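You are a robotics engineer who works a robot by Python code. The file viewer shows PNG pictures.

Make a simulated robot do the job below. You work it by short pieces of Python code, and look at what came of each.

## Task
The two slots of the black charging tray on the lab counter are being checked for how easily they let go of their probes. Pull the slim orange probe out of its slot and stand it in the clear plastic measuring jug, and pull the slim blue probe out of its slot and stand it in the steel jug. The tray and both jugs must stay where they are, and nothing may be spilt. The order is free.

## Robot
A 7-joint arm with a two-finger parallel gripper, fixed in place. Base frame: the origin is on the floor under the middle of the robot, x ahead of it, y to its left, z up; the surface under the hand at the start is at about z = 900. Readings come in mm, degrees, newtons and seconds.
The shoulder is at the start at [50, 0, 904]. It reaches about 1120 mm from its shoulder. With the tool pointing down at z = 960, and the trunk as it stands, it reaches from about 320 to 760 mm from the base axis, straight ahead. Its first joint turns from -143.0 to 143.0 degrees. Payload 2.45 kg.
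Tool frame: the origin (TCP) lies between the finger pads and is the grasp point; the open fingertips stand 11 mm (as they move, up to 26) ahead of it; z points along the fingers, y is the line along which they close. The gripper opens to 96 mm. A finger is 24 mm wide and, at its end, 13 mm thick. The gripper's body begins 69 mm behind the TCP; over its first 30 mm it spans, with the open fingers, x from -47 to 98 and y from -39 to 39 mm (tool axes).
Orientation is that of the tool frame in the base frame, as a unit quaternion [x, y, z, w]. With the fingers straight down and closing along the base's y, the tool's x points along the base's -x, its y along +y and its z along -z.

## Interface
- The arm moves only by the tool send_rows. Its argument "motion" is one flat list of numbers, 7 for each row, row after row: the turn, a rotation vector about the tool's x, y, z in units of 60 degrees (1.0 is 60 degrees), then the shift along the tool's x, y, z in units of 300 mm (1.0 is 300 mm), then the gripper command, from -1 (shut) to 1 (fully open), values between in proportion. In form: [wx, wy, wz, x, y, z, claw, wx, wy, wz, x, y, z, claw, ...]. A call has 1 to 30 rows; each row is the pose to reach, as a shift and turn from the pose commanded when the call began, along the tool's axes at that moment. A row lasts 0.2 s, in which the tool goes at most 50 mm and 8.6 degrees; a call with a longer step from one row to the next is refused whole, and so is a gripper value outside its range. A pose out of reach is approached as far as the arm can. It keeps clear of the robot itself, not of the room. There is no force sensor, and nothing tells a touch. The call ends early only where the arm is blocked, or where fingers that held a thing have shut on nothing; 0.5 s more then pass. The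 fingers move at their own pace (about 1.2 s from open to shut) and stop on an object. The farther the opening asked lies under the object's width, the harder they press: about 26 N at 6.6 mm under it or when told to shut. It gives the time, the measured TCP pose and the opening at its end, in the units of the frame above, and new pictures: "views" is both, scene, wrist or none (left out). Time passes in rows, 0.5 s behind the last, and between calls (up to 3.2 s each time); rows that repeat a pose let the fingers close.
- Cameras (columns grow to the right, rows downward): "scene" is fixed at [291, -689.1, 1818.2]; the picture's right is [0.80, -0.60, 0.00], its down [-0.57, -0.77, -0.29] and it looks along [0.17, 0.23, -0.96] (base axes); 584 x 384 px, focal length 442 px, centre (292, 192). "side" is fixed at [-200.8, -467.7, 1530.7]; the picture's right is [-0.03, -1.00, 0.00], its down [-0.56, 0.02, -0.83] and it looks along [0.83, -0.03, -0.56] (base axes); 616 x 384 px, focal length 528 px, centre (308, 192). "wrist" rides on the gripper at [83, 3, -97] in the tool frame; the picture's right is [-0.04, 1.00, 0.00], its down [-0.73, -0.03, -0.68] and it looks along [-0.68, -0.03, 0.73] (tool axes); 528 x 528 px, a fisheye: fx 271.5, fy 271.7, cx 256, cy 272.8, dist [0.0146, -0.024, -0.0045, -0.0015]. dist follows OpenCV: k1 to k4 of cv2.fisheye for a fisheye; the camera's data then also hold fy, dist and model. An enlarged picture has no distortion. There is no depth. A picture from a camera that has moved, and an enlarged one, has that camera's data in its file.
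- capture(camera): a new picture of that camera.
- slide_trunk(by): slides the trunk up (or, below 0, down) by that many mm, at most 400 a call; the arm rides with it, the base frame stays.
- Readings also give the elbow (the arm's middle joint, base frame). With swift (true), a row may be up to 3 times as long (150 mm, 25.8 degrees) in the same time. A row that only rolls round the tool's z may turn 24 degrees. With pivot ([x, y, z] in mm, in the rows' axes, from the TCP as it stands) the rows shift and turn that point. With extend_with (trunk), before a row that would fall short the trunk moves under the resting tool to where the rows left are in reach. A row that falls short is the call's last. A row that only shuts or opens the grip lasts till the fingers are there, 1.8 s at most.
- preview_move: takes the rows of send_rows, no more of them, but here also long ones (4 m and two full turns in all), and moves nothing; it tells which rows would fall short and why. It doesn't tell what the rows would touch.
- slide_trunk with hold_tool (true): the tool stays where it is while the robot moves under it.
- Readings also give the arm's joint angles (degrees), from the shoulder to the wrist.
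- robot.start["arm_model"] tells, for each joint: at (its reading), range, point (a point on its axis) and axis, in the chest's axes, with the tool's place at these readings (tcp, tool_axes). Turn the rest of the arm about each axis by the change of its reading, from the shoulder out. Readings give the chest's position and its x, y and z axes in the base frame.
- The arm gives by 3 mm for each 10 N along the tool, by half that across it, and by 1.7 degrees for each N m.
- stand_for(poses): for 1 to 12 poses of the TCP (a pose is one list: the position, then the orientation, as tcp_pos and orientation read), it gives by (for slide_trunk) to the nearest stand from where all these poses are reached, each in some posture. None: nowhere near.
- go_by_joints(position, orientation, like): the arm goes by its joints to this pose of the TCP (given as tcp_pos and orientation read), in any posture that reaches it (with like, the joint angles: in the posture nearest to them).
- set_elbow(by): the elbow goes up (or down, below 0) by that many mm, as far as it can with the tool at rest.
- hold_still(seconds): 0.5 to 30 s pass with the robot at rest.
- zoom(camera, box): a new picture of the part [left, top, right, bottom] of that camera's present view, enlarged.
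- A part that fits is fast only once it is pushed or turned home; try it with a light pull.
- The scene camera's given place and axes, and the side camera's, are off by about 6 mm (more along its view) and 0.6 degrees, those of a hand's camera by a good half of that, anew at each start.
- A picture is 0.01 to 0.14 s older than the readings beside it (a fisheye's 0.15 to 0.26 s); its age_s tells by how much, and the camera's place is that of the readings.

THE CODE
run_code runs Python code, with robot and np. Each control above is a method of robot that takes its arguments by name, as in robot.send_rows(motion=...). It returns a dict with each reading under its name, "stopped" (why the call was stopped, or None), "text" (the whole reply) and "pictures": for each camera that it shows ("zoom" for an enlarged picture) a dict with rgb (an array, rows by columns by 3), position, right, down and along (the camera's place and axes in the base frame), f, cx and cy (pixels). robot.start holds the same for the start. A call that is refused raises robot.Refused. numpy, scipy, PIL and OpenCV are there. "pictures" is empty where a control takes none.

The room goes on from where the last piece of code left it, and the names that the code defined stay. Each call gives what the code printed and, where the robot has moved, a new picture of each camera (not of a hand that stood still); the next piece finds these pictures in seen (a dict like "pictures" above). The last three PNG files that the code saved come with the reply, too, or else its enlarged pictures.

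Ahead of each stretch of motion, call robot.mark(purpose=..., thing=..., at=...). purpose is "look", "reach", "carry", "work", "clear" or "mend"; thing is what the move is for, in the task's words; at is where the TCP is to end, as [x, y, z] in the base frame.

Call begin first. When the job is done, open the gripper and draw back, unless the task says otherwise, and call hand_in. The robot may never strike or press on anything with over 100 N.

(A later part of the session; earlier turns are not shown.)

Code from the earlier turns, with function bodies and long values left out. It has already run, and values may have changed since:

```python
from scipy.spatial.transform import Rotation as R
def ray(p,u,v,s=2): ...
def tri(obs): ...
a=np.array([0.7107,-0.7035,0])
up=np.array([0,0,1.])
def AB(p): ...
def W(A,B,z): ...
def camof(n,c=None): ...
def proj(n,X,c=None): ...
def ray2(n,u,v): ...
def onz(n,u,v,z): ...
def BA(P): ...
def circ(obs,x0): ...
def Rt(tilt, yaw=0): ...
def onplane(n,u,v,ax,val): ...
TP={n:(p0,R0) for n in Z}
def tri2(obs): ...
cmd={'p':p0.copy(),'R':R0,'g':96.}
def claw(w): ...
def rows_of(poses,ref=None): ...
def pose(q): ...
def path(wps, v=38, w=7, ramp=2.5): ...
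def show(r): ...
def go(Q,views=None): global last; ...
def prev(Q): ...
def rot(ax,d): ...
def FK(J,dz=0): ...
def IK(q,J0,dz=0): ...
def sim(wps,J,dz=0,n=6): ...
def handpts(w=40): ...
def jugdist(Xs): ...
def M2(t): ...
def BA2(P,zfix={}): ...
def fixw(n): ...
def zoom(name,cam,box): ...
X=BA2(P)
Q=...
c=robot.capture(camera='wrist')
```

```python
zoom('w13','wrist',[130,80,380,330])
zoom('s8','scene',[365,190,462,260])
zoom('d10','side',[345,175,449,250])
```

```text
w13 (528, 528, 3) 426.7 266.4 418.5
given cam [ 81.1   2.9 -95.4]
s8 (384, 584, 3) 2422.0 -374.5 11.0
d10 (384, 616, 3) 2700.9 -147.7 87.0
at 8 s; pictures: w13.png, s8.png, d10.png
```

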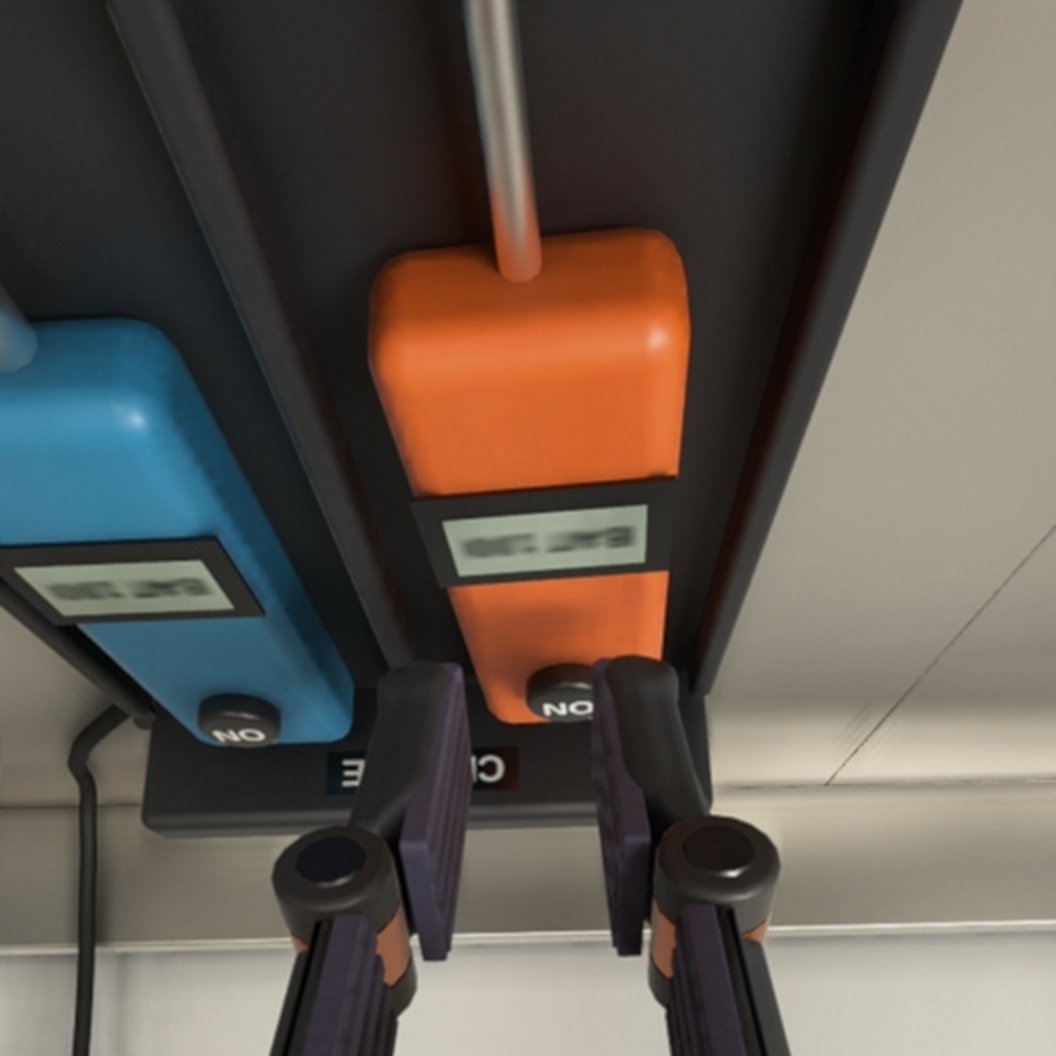

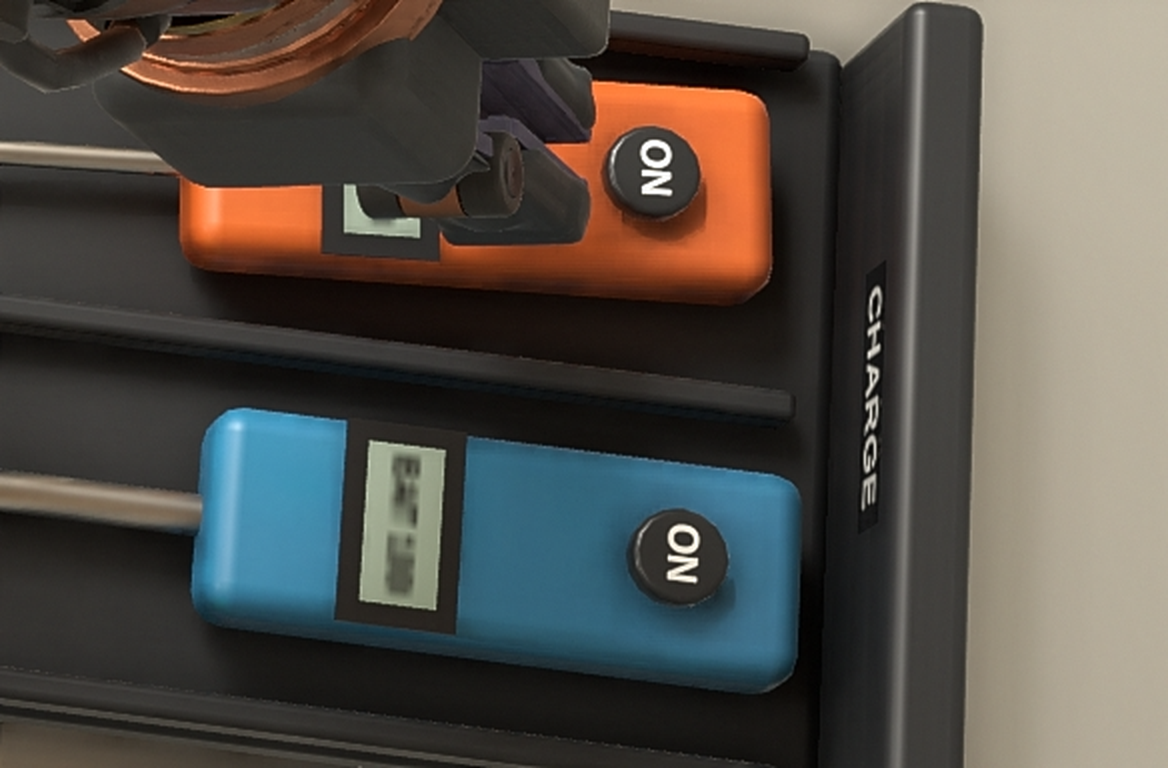

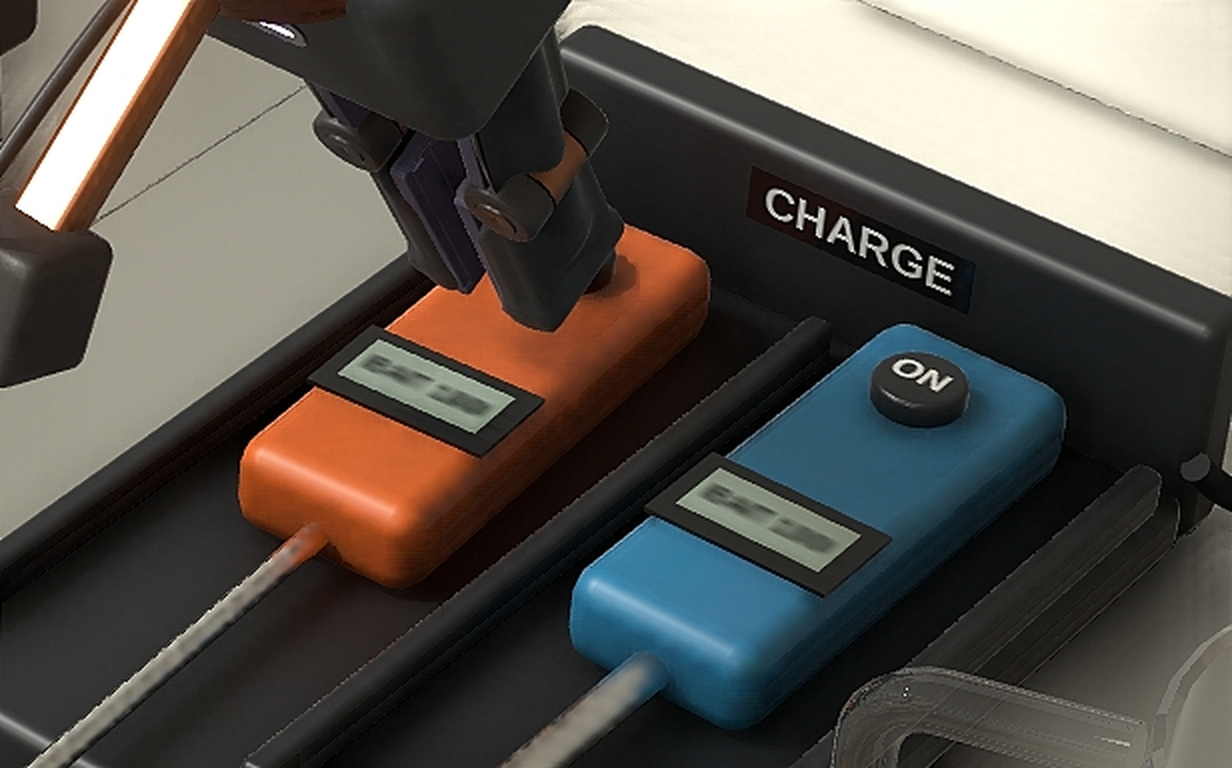

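```python
Y={}
for k,o in dict(oTL=[('w13',676,477),('d10',309,379)],oTR=[('w13',670,570),('d10',372,324)],oBR=[('w13',440,587),('d10',545,399),('s8',440,261)],oBL=[('w13',410,501),('d10',481,455),('s8',322,252)],ON=[('w13',568,709),('s8',657,168)],base=[('w13',520,266),('d10',314,537)],tip=[('d9',216,559),('s7',127,219)],
  bTL=[('w13',216,536),('d10',645,509),('s8',347,420)],bTR=[('w13',266,614),('d10',717,454),('s8',467,432)],bBR=[('d10',892,540),('s8',456,634)],bBL=[('d10',823,596),('s8',335,620)],bON=[('w13',238,735),('d10',921,376),('s8',682,552)],btip=[('d9',412,648),('s7',130,420)],
  r1a=[('s7',284,322),('d9',402,512)],r1b=[('s8',789,400),('d10',818,322)],r2a=[('s7',259,556),('d9',617,628)]).items():
    x,e=tri2(o);Y[k]=AB(x);print(k,AB(x),e)
print('mid rail w13',[AB(onz('w13',u,v,921)) for u,v in [(106,0),(183,0),(330,540),(372,540)]])
print('left rail w13',[AB(onz('w13',u,v,921)) for u,v in [(960,0),(890,0),(768,540),(732,540)]])
print('rails s8',[AB(onz('s8',u,v,922)) for u,v in [(700,20),(700,44),(700,381),(700,405),(500,356),(500,380)]])
for n,pts in [('w8',[(146,736),(848,720)]),('w11',[(142,736),(851,720)]),('w7',[(132,566),(921,540)])]:
    p_,R_=TP[n];o=[]
    for u,v in pts:
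        oo,d=ray2(n,u,v);oo=R_.inv().apply(oo-p_);d=R_.inv().apply(d);o.append(oo+d*(12.6-oo[0])/d[0])
    print(n,o)
```

```text
oTL [857.9   1.2 931.8] [0.1, 0.1]
oTR [879.4   2.8 932.6] [0.1, 0.1]
oBR [881.9 -35.7 932.8] [0.3, 0.3, 0.3]
oBL [859.8 -37.  932.6] [0.3, 0.1, 0.4]
ON [920.1 -13.9 938.8] [0.3, 0.3]
base [833.9 -19.7 919.6] [0.4, 0.4]
tip [724.4 -26.6 919.7] [0.3, 0.3]
bTL [866.8 -68.5 932.4] [0.3, 0.1, 0.2]
bTR [889.3 -68.3 932.5] [0.3, 0.4, 0.6]
bBR [ 889.8 -105.8  931.8] [0.1, 0.1]
bBL [ 867.4 -106.1  932.3] [0.1, 0.1]
bON [928.  -86.9 938.8] [0.5, 0.4, 0.7]
btip [732.2 -88.2 920. ] [0.3, 0.3]
r1a [774.6 -51.8 919.4] [0.0, 0.0]
r1b [952.2 -50.5 920.3] [0.3, 0.3]
r2a [ 774.3 -123.8  921. ] [0.5, 0.5]
mid rail w13 [array([805.6, -55.5, 921. ]), array([805.9, -48.6, 921. ]), array([884.3, -56.1, 921. ]), array([884.7, -48.7, 921. ])]
left rail w13 [array([809. ,  21.3, 921. ]), array([808.7,  15. , 921. ]), array([888.9,  22.3, 921. ]), array([888.6,  15.8, 921. ])]
rails s8 [array([931.3,  22.4, 922. ]), array([931.5,  17.5, 922. ]), array([934.7, -49.2, 922. ]), array([935. , -53.9, 922. ]), array([896.9, -49.5, 922. ]), array([897.2, -54.1, 922. ])]
w8 [array([ 12.6, -33.1, -20.3]), array([ 12.6,  33. , -20.7])]
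w11 [array([ 12.6, -33.5, -20.3]), array([ 12.6,  33.3, -20.7])]
w7 [array([ 12.6, -41.4, -22.6]), array([ 12.6,  41.6, -21.9])]
at 8 s; pictures: none, as the robot has not moved
```

```python
robot.mark(purpose='mend',thing='slim orange probe',at=W(884,-16.3,950.5).tolist())
q1=cmd['q'].copy();q1[5]=44.5
Q=path([q1,[881,-16.4,966,29.5,3.6,44.5]],v=8,w=3,ramp=1.5);print(Q)
r=go(Q)
zoom('w14','wrist',[150,130,370,350])
```

```text
[[876.6 -20.4 976.5  30.8   0.5  44.5]
 [878.5 -18.7 972.   30.3   1.8  44.5]
 [880.4 -17.  967.5  29.7   3.1  44.5]
 [881.  -16.4 966.   29.5   3.6  44.5]]
t 9.5 stopped None AB [881.2 -17.9 964.6] cmd [881.  -16.4 966. ] rot err [ 0.3 -0.   0.2] grip 44.4 J [52.7, 25.4, -2.0, 1.2, 4.6, 23.3, -7.6] elbow [ 524.2  -13.3 1189.1] chest [-0.4, 0.6, 988.7]
w14 (528, 528, 3) 553.6 252.9 349.8
given cam [ 82.8   2.9 -96.2]
at 9 s; pictures: scene, wrist, side, w14.png
```

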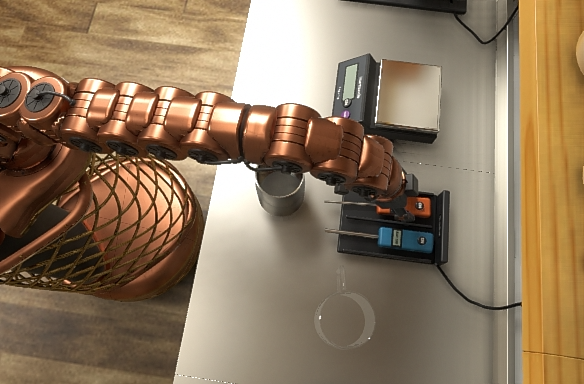

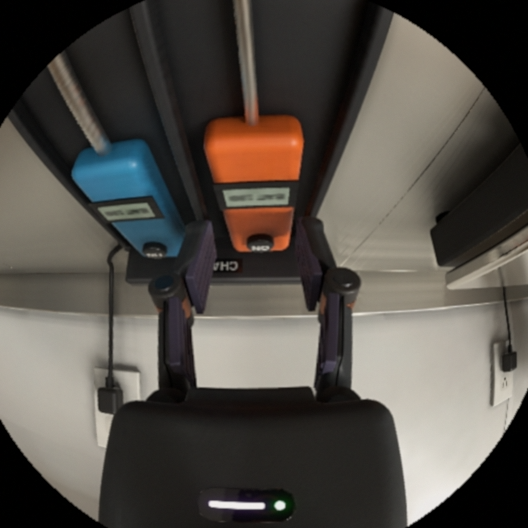

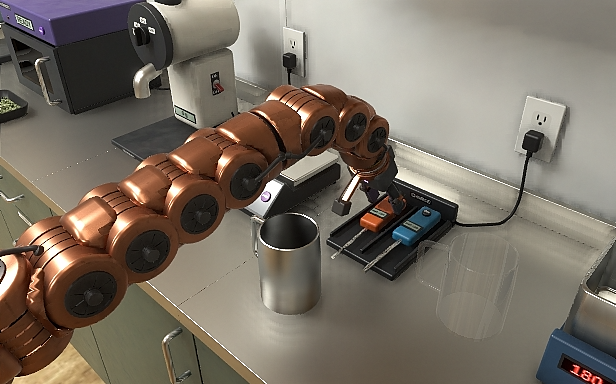

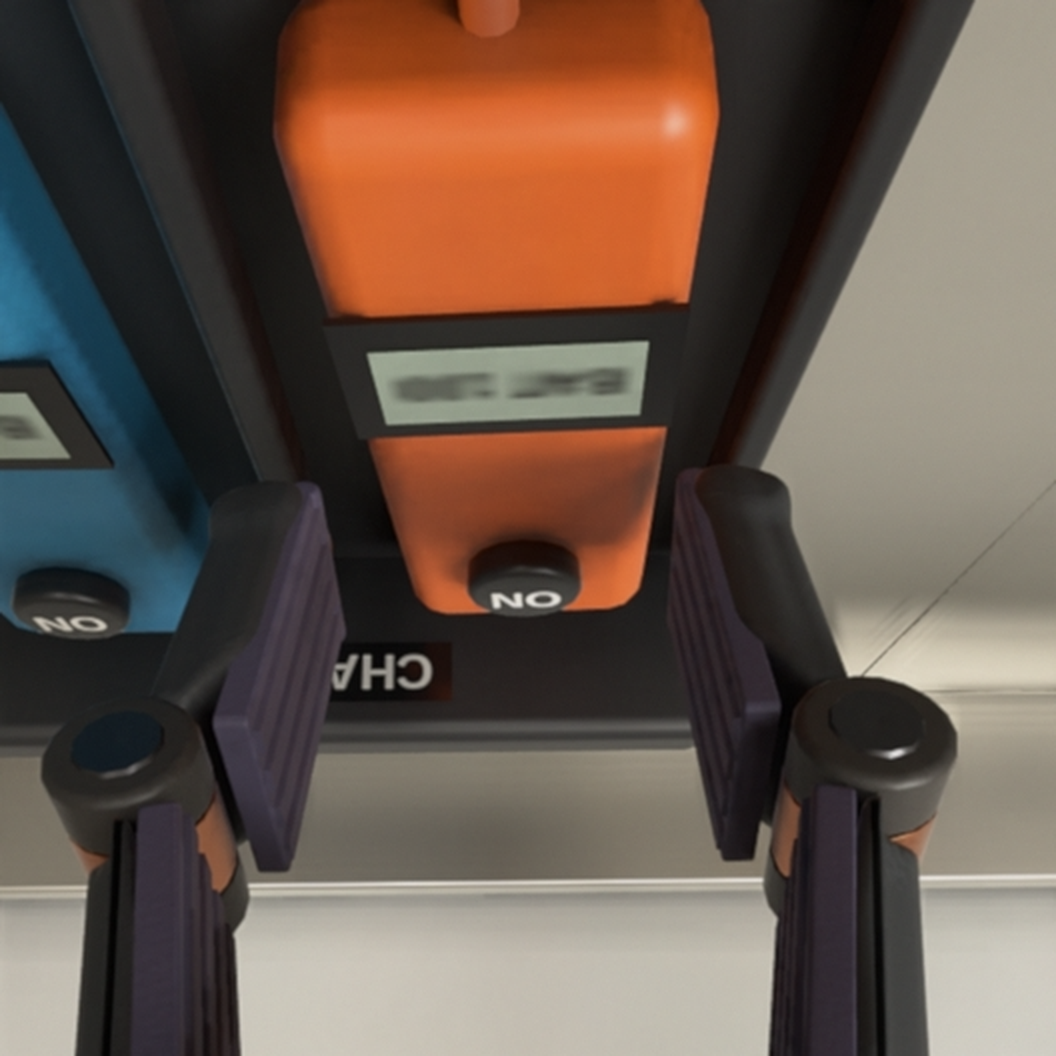

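```python
def tool(n,x): return TP[n][1].inv().apply(x-TP[n][0])
for k,uv,z in [('BL',(324,321),932.3),('TL',(690,305),932.3),('TR',(672,427),932.5),('BR',(358,439),932.5),('ON',(526,599),938.5)]:
    x=onz('w14',*uv,z);print(k,AB(x),tool('w14',x))
print(AB(FK(last['joint angles'])[0]))
prev([[884,-15,950.5,29.5,3.6,44.5]])
print(IK([884,-15,950.5,29.5,3.6,44.5],np.array(last['joint angles'])),IK([884,-15,950.5,30.5,3.6,44.5],np.array(last['joint angles'])))
```

```text
BL [858.4 -36.2 932.3] [ 36.6 -17.   16.4]
TL [855.9   1.7 932.3] [36.9 21.  16.2]
TR [878.8   3.5 932.5] [16.8 21.6 27.3]
BR [881.3 -35.1 932.5] [ 16.6 -17.2  27.6]
ON [918.1 -13.1 938.5] [-19.5   2.7  41. ]
[880.7 -18.5 963.2]
every row is in reach
(array([52.7, 25.7, -2.1,  1.3,  4.8, 22.8, -7.8]), np.float64(7.790456038126428e-05)) (array([52.8, 25.1, -2.2,  2.5,  5.3, 21.5, -8.1]), np.float64(0.0004551059892753995))
at 9 s; pictures: scene, wrist, side
```

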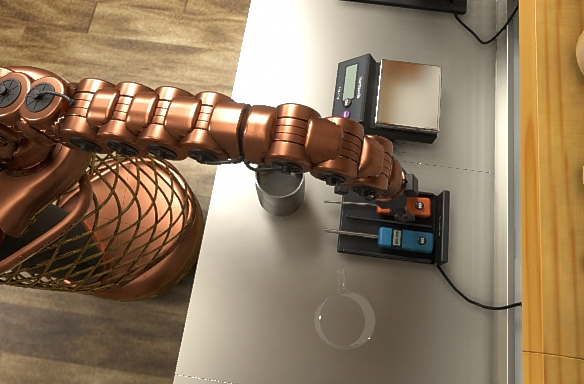

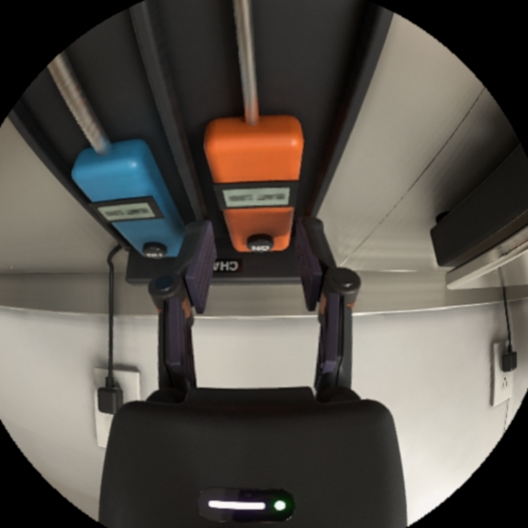

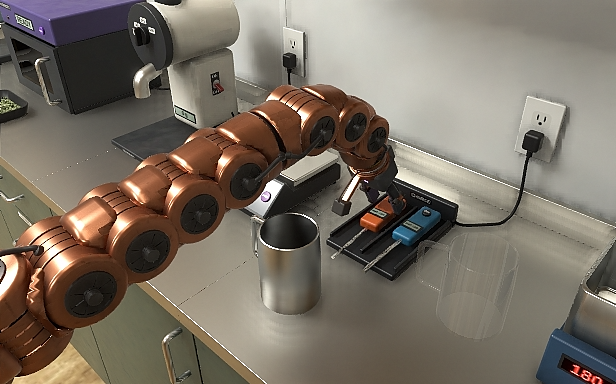

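```python
r=go(np.array([[881.5,-14.9,964,29.6,3.8,44.5],[882.3,-14.7,959,29.8,3.8,44.5],[883.2,-14.7,953.5,30,3.8,44.5],[883.5,-14.7,950.8,30,3.8,44.5]]))
if r['tcp_pos'][2]<954:
    r=go(np.array([[883.5,-14.7,950.8,30,3.8,0]]))
zoom('w15','wrist',[150,130,370,350])
zoom('d11','side',[345,175,449,250])
```

```text
t 10.5 stopped None AB [883.4 -15.2 952.5] cmd [883.5 -14.7 950.8] rot err [ 0.1  0.2 -0.1] grip 44.4 J [52.8, 25.4, -2.1, 1.9, 5.1, 22.2, -8.4] elbow [ 527.5  -10.9 1181.1] chest [-0.4, 0.7, 988.6]
t 11.5 stopped None AB [882.9 -16.4 950.3] cmd [883.5 -14.7 950.8] rot err [0.1 0.1 0. ] grip 40.2 J [52.7, 25.4, -2.1, 1.9, 5.1, 22.1, -8.4] elbow [ 527.5  -10.9 1181.1] chest [-0.5, 0.6, 988.7]
w15 (528, 528, 3) 553.6 252.9 349.8
given cam [ 82.1   2.9 -94.5]
d11 (384, 616, 3) 2700.9 -147.7 87.0
at 12 s; pictures: scene, wrist, side, w15.png, d11.png
```

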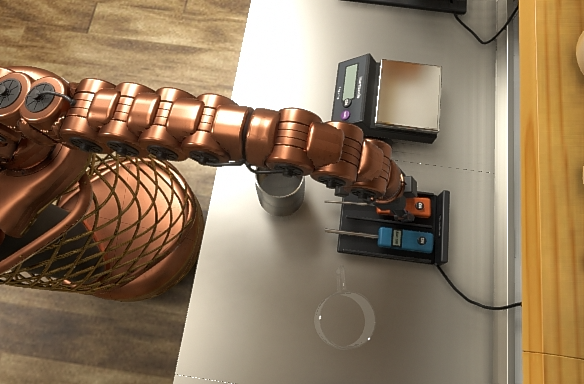

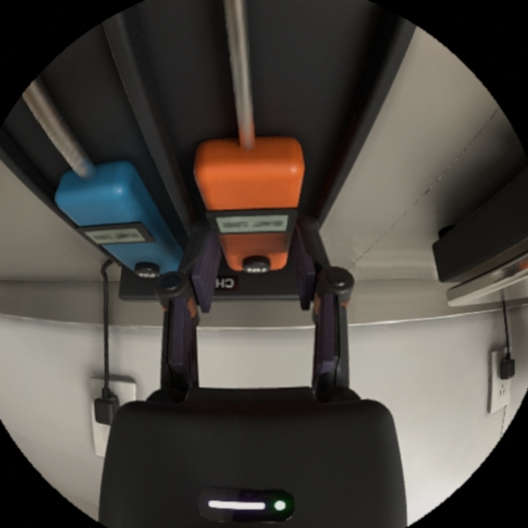

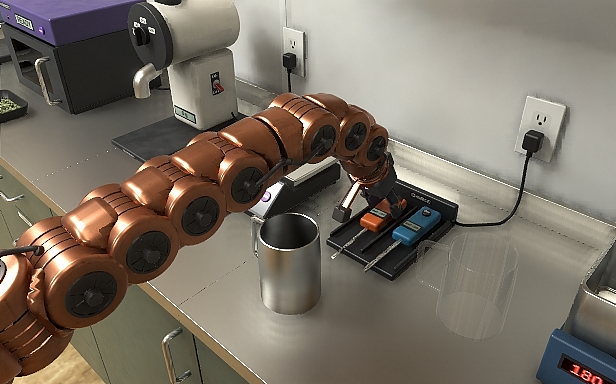

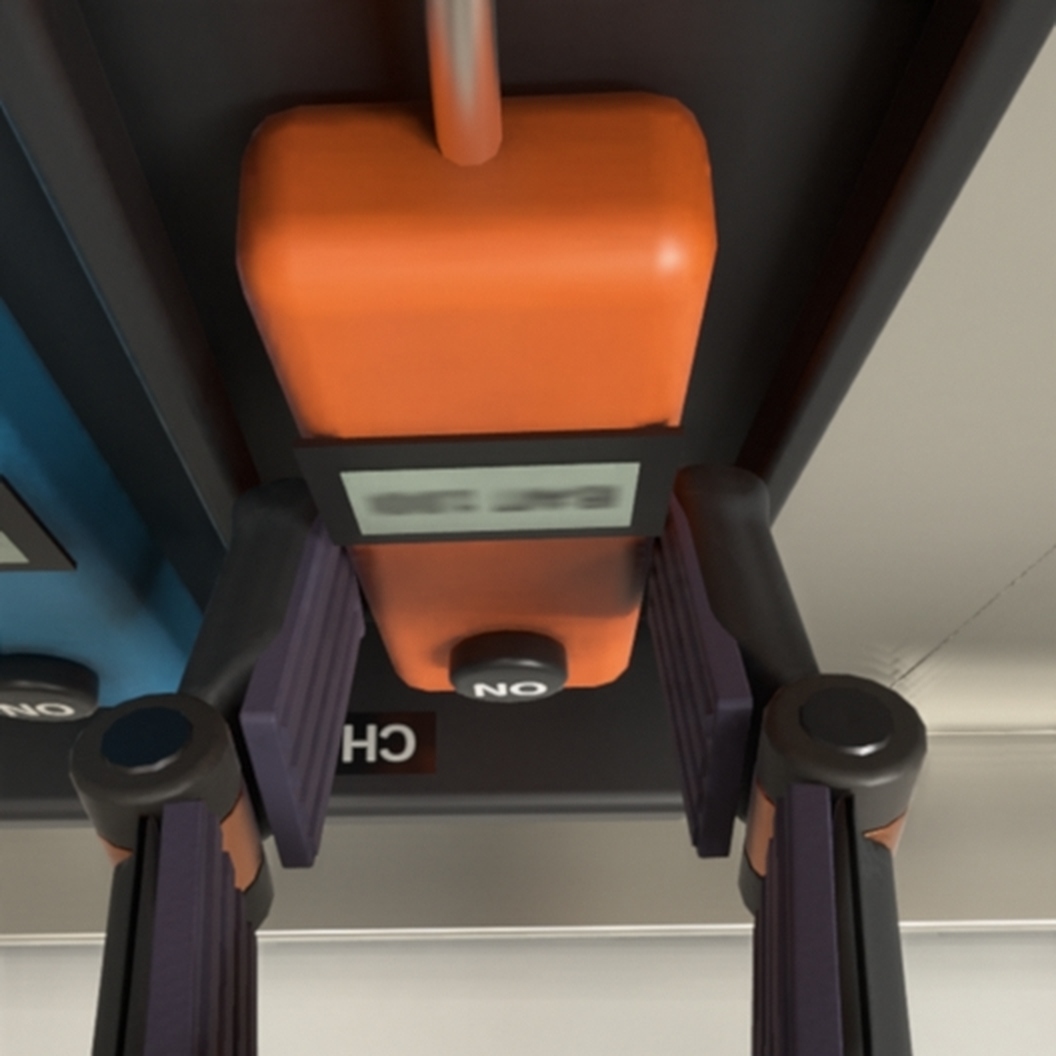

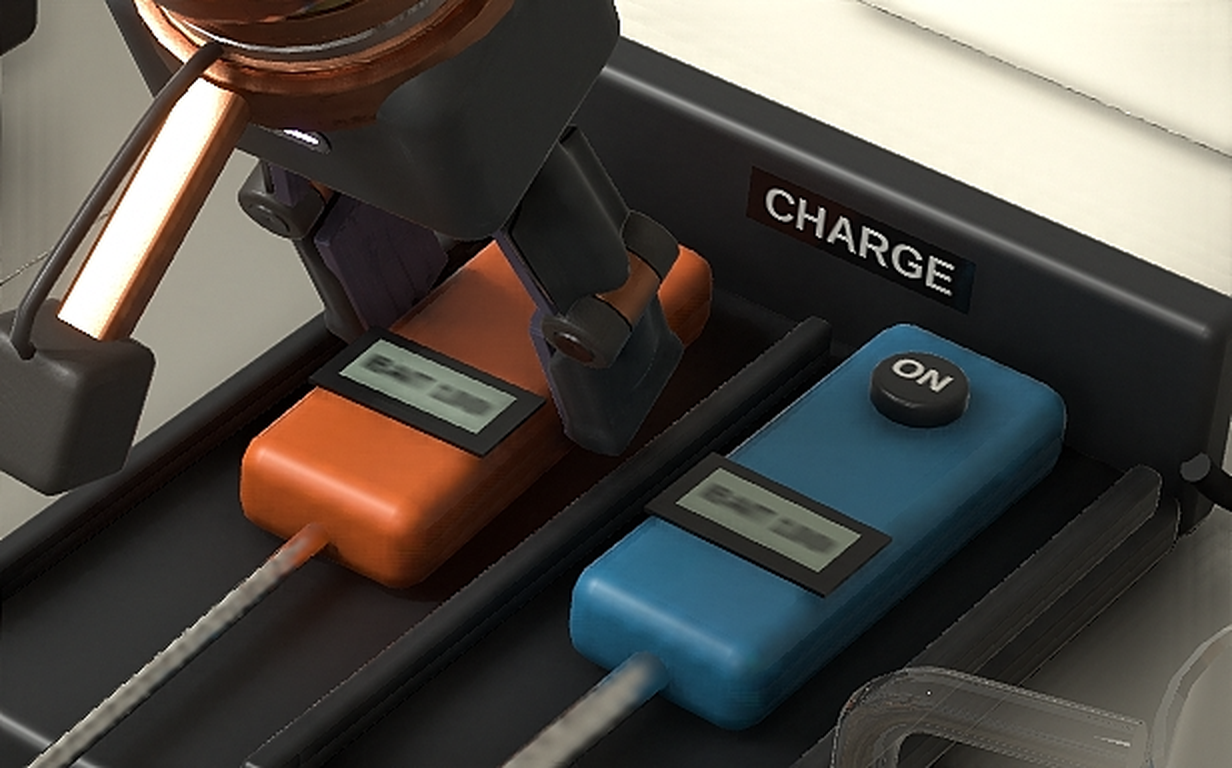

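```python
robot.mark(purpose='work',thing='slim orange probe',at=W(880,-15,972).tolist())
r=go(np.array([[883.5,-14.7,953,30,3.8,0],[883.2,-14.7,958,30,3.8,0],[882,-14.8,964.5,30,3.8,0],[880.5,-15,970,30,3.8,0],[880,-15,972,30,3.8,0]]))
zoom('w16','wrist',[150,130,370,350])
zoom('d12','side',[320,170,470,290])
```

```text
t 12.7 stopped None AB [882.  -16.4 969.7] cmd [880. -15. 972.] rot err [0.1 0.1 0. ] grip 40.2 J [52.5, 25.0, -1.8, 1.6, 5.1, 23.0, -8.4] elbow [ 524.5   -8.8 1193.2] chest [-0.4, 0.6, 988.6]
w16 (528, 528, 3) 553.6 252.9 349.8
given cam [ 82.7   1.8 -96.5]
d12 (384, 616, 3) 1688.1 29.6 70.4
at 13 s; pictures: scene, wrist, side, w16.png, d12.png
```

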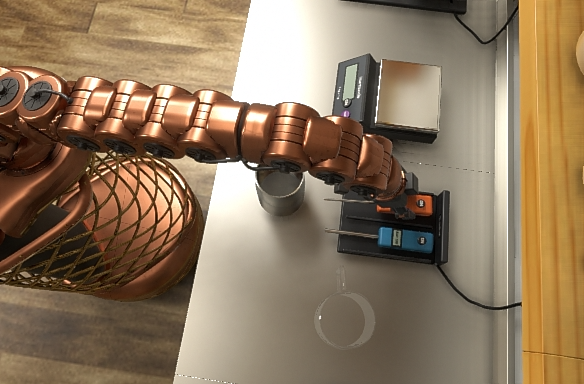

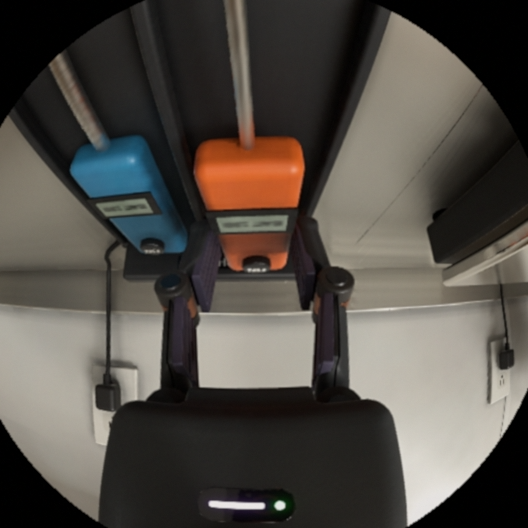

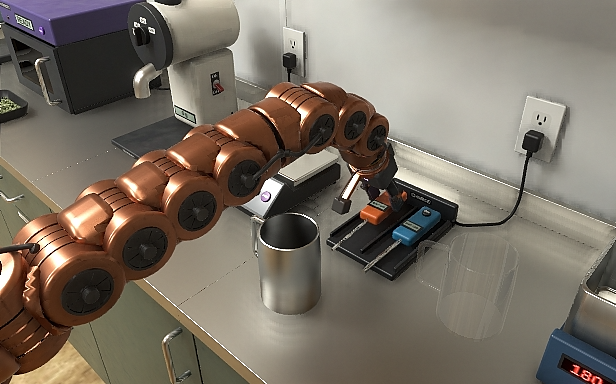

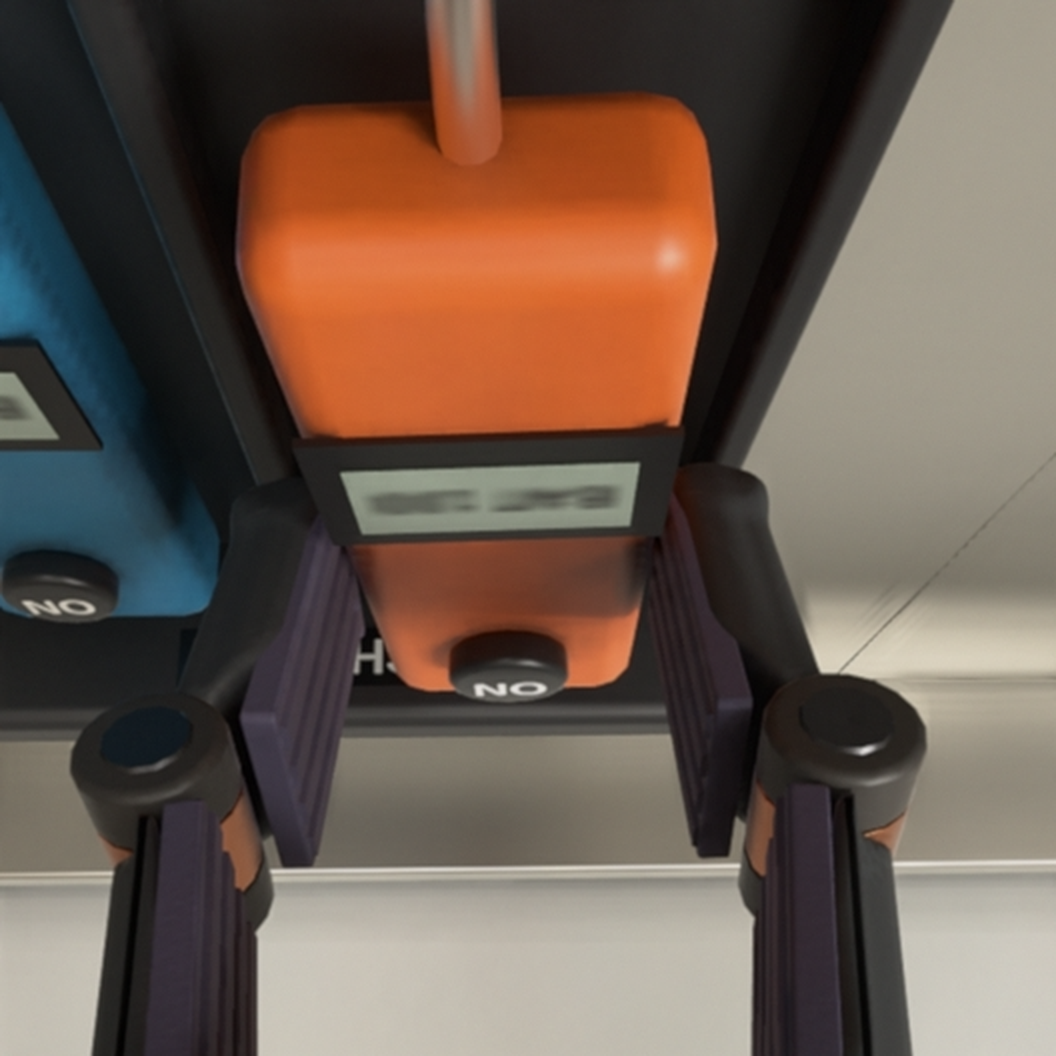

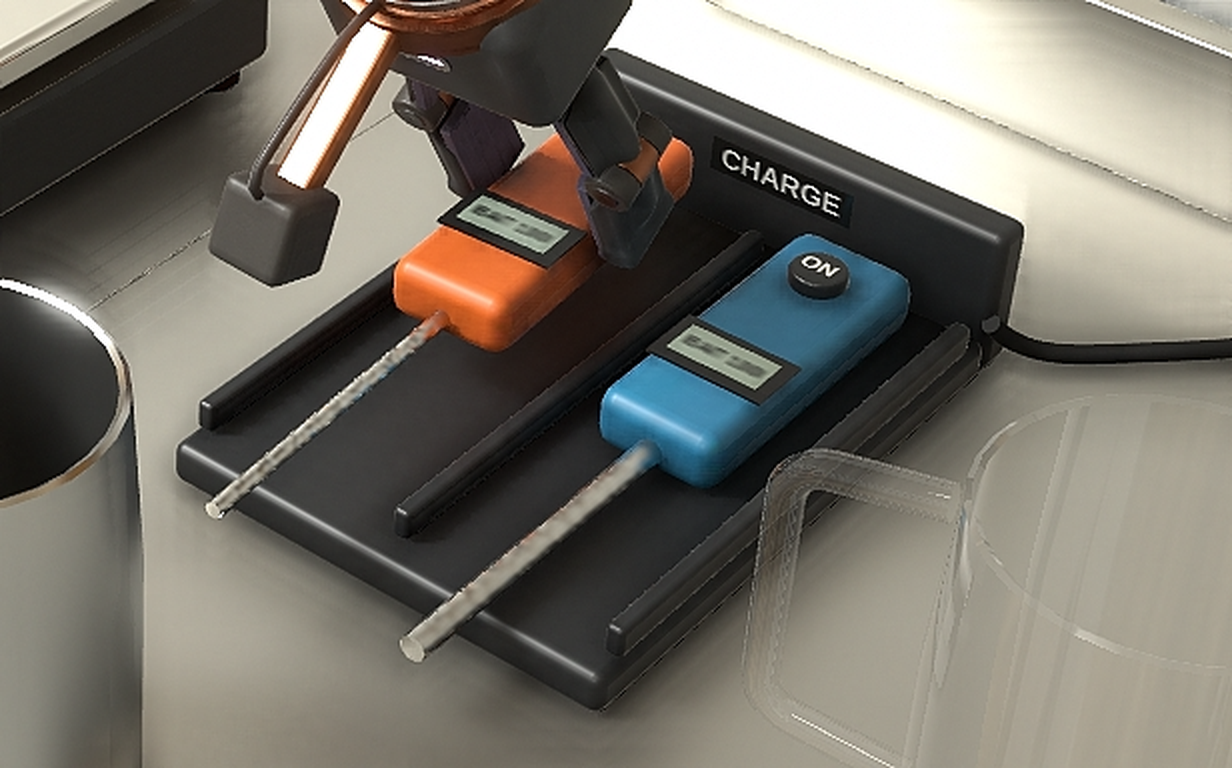

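```python
tipO=np.array([153.4,0,-52.2])
def jugpose(c,h,tilt,xt,zt,tip,g=0,yt=0):
    hv=R.from_rotvec(up*np.radians(h)).apply(a)
    p=W(c[0],c[1],zt)+hv*xt+np.cross(up,hv)*yt-Rt(tilt,h).apply(tip)
    return np.r_[AB(p),tilt,h,g]
CC=(783.8,-261.7);CS=(629.9,-16.4)
qa=jugpose(CC,-21.5,92,-24,1052,tipO);qf=jugpose(CC,-21.5,92.5,-41,905,tipO);print(qa,qf)
Q=path([cmd['q'],[870,-28,1040,38,2,0],[845,-130,1175,66,-10,0],[qa[0]+6,qa[1]+22,qa[2]+12,88,-20,0],qa],v=32,w=5.5,ramp=3);print(len(Q))
def audit(Q,tip,dz=0):
    J=np.array(last['joint angles'])
    for q in Q:
        p,Rr,_=pose(q);J,e=IK(q,J,dz);pts=FK(J,dz)[2]
        print(q[:5],'tip',AB(p+Rr.apply(tip)),'cam',AB(p+Rr.apply([100,3,-100])),'wrist',AB(pts[12]),J,round(e,1))
audit(Q,tipO);prev(Q)
```

```text
[ 805.  -270.1 1207.1   92.   -21.5    0. ] [ 788.  -263.3 1060.5   92.5  -21.5    0. ]
17
[879.3 -15.4 976.9  30.5   3.7] tip [721.  -25.7 944.1] cam [ 742.5  -21.3 1012.4] wrist [ 772.2  -22.4 1159.3] [52.5 24.5 -1.9  2.2  5.3 22.5 -8.3] 0.0
[877.2 -17.2 991.7  32.    3.5] tip [719.8 -26.7 954.6] cam [ 739.5  -22.5 1023.5] wrist [ 765.3  -23.9 1171.1] [52.6 23.4 -1.8  3.5  5.8 21.4 -8.6] 0.0
[ 873.7  -21.7 1016.    34.8    2.8] tip [718.1 -29.4 971.4] cam [ 734.6  -25.6 1041.1] wrist [ 753.2  -27.7 1189.8] [52.7 21.8 -1.6  5.3  6.5 19.6 -9.1] 0.0
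[ 869.3  -29.5 1044.6   38.7    1.8] tip [717.  -34.3 989.4] cam [ 728.7  -30.9 1060.1] wrist [ 737.   -33.6 1209.8] [52.7 19.9 -1.2  7.5  7.3 17.3 -9.7] 0.0
[ 865.1  -41.  1072.    43.1    0.3] tip [ 717.4  -41.8 1005.3] cam [ 723.7  -38.7 1076.7] wrist [ 720.6  -41.8 1226.5] [ 52.8  18.2  -0.8   9.5   7.8  14.9 -10.2] 0.0
[ 861.3  -55.8 1097.7   47.6   -1.6] tip [ 719.4  -52.  1019.5] cam [ 720.2  -49.  1091.2] wrist [ 705.   -51.6 1240.3] [ 53.   16.8  -0.3  11.1   8.   12.6 -10.3] 0.0
[ 857.6  -73.1 1121.6   52.3   -3.7] tip [ 722.8  -64.5 1032.1] cam [ 717.8  -61.2 1103.6] wrist [ 690.5  -62.4 1250.9] [ 53.4  15.6   0.2  12.6   7.9  10.2 -10.2] 0.0
[ 853.8  -91.7 1142.8   57.    -5.8] tip [ 727.1  -78.7 1042.6] cam [ 716.5  -74.6 1113.4] wrist [ 677.2  -73.6 1258.1] [ 54.   14.7   0.5  13.9   7.7   7.8 -10. ] 0.0
[ 849.6 -111.2 1161.1   61.7   -8. ] tip [ 732.   -94.6 1050.9] cam [ 715.8  -89.3 1120.6] wrist [ 665.1  -85.2 1261.6] [54.7 13.9  0.9 15.2  7.6  5.4 -9.9] 0.0
[ 844.6 -131.6 1176.    66.4  -10.2] tip [ 737.  -112.3 1056.4] cam [ 715.5 -105.4 1124.5] wrist [ 653.8  -97.4 1260.9] [ 55.2  13.2   1.5  16.4   7.4   2.9 -10.2] 0.0
[ 838.4 -154.  1189.2   71.   -12.3] tip [ 741.5 -132.9 1061.1] cam [ 714.9 -124.  1127.1] wrist [ 642.9 -111.4 1258. ] [ 55.4  12.7   2.5  17.5   6.7   0.3 -10.9] 0.0
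[ 831.2 -178.9 1201.6   75.7  -14.5] tip [ 745.5 -156.7 1065.8] cam [ 714.2 -145.5 1129.4] wrist [ 632.7 -127.5 1253.8] [ 55.4  12.3   3.9  18.5   5.3  -2.2 -11.6] 0.0
[ 823.4 -205.1 1211.7   80.4  -16.7] tip [ 749.5 -183.  1069.2] cam [ 713.8 -169.2 1129.8] wrist [ 623.6 -145.3 1247.1] [ 55.6  12.1   5.6  19.3   2.9  -4.7 -11.8] 0.0
[ 815.6 -231.9 1217.9   85.1  -18.8] tip [ 753.9 -210.9 1069.6] cam [ 714.1 -194.2 1126.9] wrist [ 616.  -164.  1236.1] [ 56.   12.1   7.1  19.9  -0.1  -7.3 -11.4] 0.0
[ 809.4 -253.8 1217.8   89.1  -20.4] tip [ 758.2 -234.7 1065.3] cam [ 715.2 -215.6 1119.5] wrist [ 611.2 -180.  1221.3] [ 56.7  12.3   8.2  20.5  -2.8  -9.6 -10.6] 0.0
[ 806.1 -266.1 1210.    91.3  -21.2] tip [ 760.7 -248.4 1055.4] cam [ 716.1 -227.9 1107.8] wrist [ 608.9 -189.5 1205.2] [ 57.2  12.7   8.8  20.9  -4.7 -11.2  -9.9] 0.0
[ 805.  -270.1 1207.1   92.   -21.5] tip [ 761.5 -252.9 1052. ] cam [ 716.4 -231.9 1103.7] wrist [ 608.3 -192.6 1199.7] [ 57.4  12.8   9.   21.   -5.3 -11.8  -9.6] 0.0
every row is in reach
at 13 s; pictures: scene, wrist, side
```

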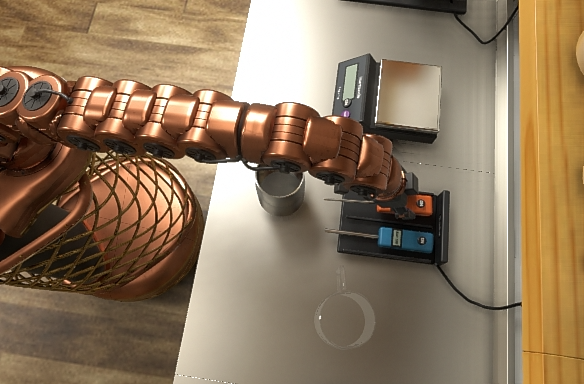

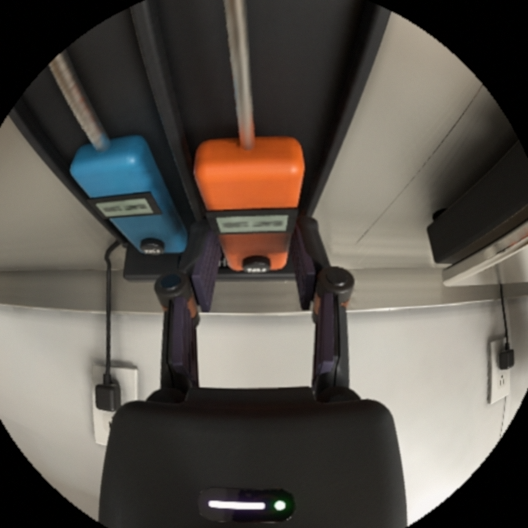

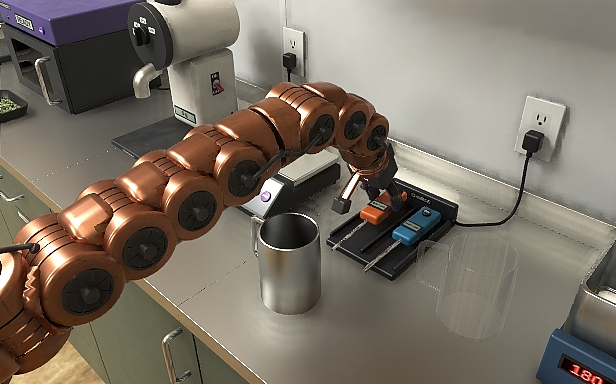

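```python
Q=path([cmd['q'],[870,-28,1040,38,2,0],[845,-130,1175,66,-10,0],[qa[0]+6,qa[1]+22,qa[2]+12,88,-20,0],qa],v=28,w=4.8,ramp=3.5);print(len(Q))
robot.mark(purpose='carry',thing='slim orange probe',at=W(*qf[:3]).tolist())
r=go(Q)
zoom('w17','wrist',[150,130,370,350])
zoom('d13','side',[400,90,600,345])
zoom('s9','scene',[290,250,450,370])
```

```text
19
t 16.8 stopped None AB [ 805.3 -271.  1207.8] cmd [ 805.  -270.1 1207.1] rot err [ 0.1  0.3 -0.2] grip 40.2 J [55.2, 12.7, 11.1, 20.7, -6.0, -11.4, -12.3] elbow [ 373.9 -124.2 1302.2] chest [-0.5, 0.6, 988.2]
w17 (528, 528, 3) 553.6 252.9 349.8
given cam [ 84.4   4.8 -93.7]
d13 (384, 616, 3) 794.4 152.2 153.6
s9 (384, 584, 3) 1412.8 42.4 -185.6
at 17 s; pictures: scene, wrist, side, w17.png, d13.png, s9.png
```

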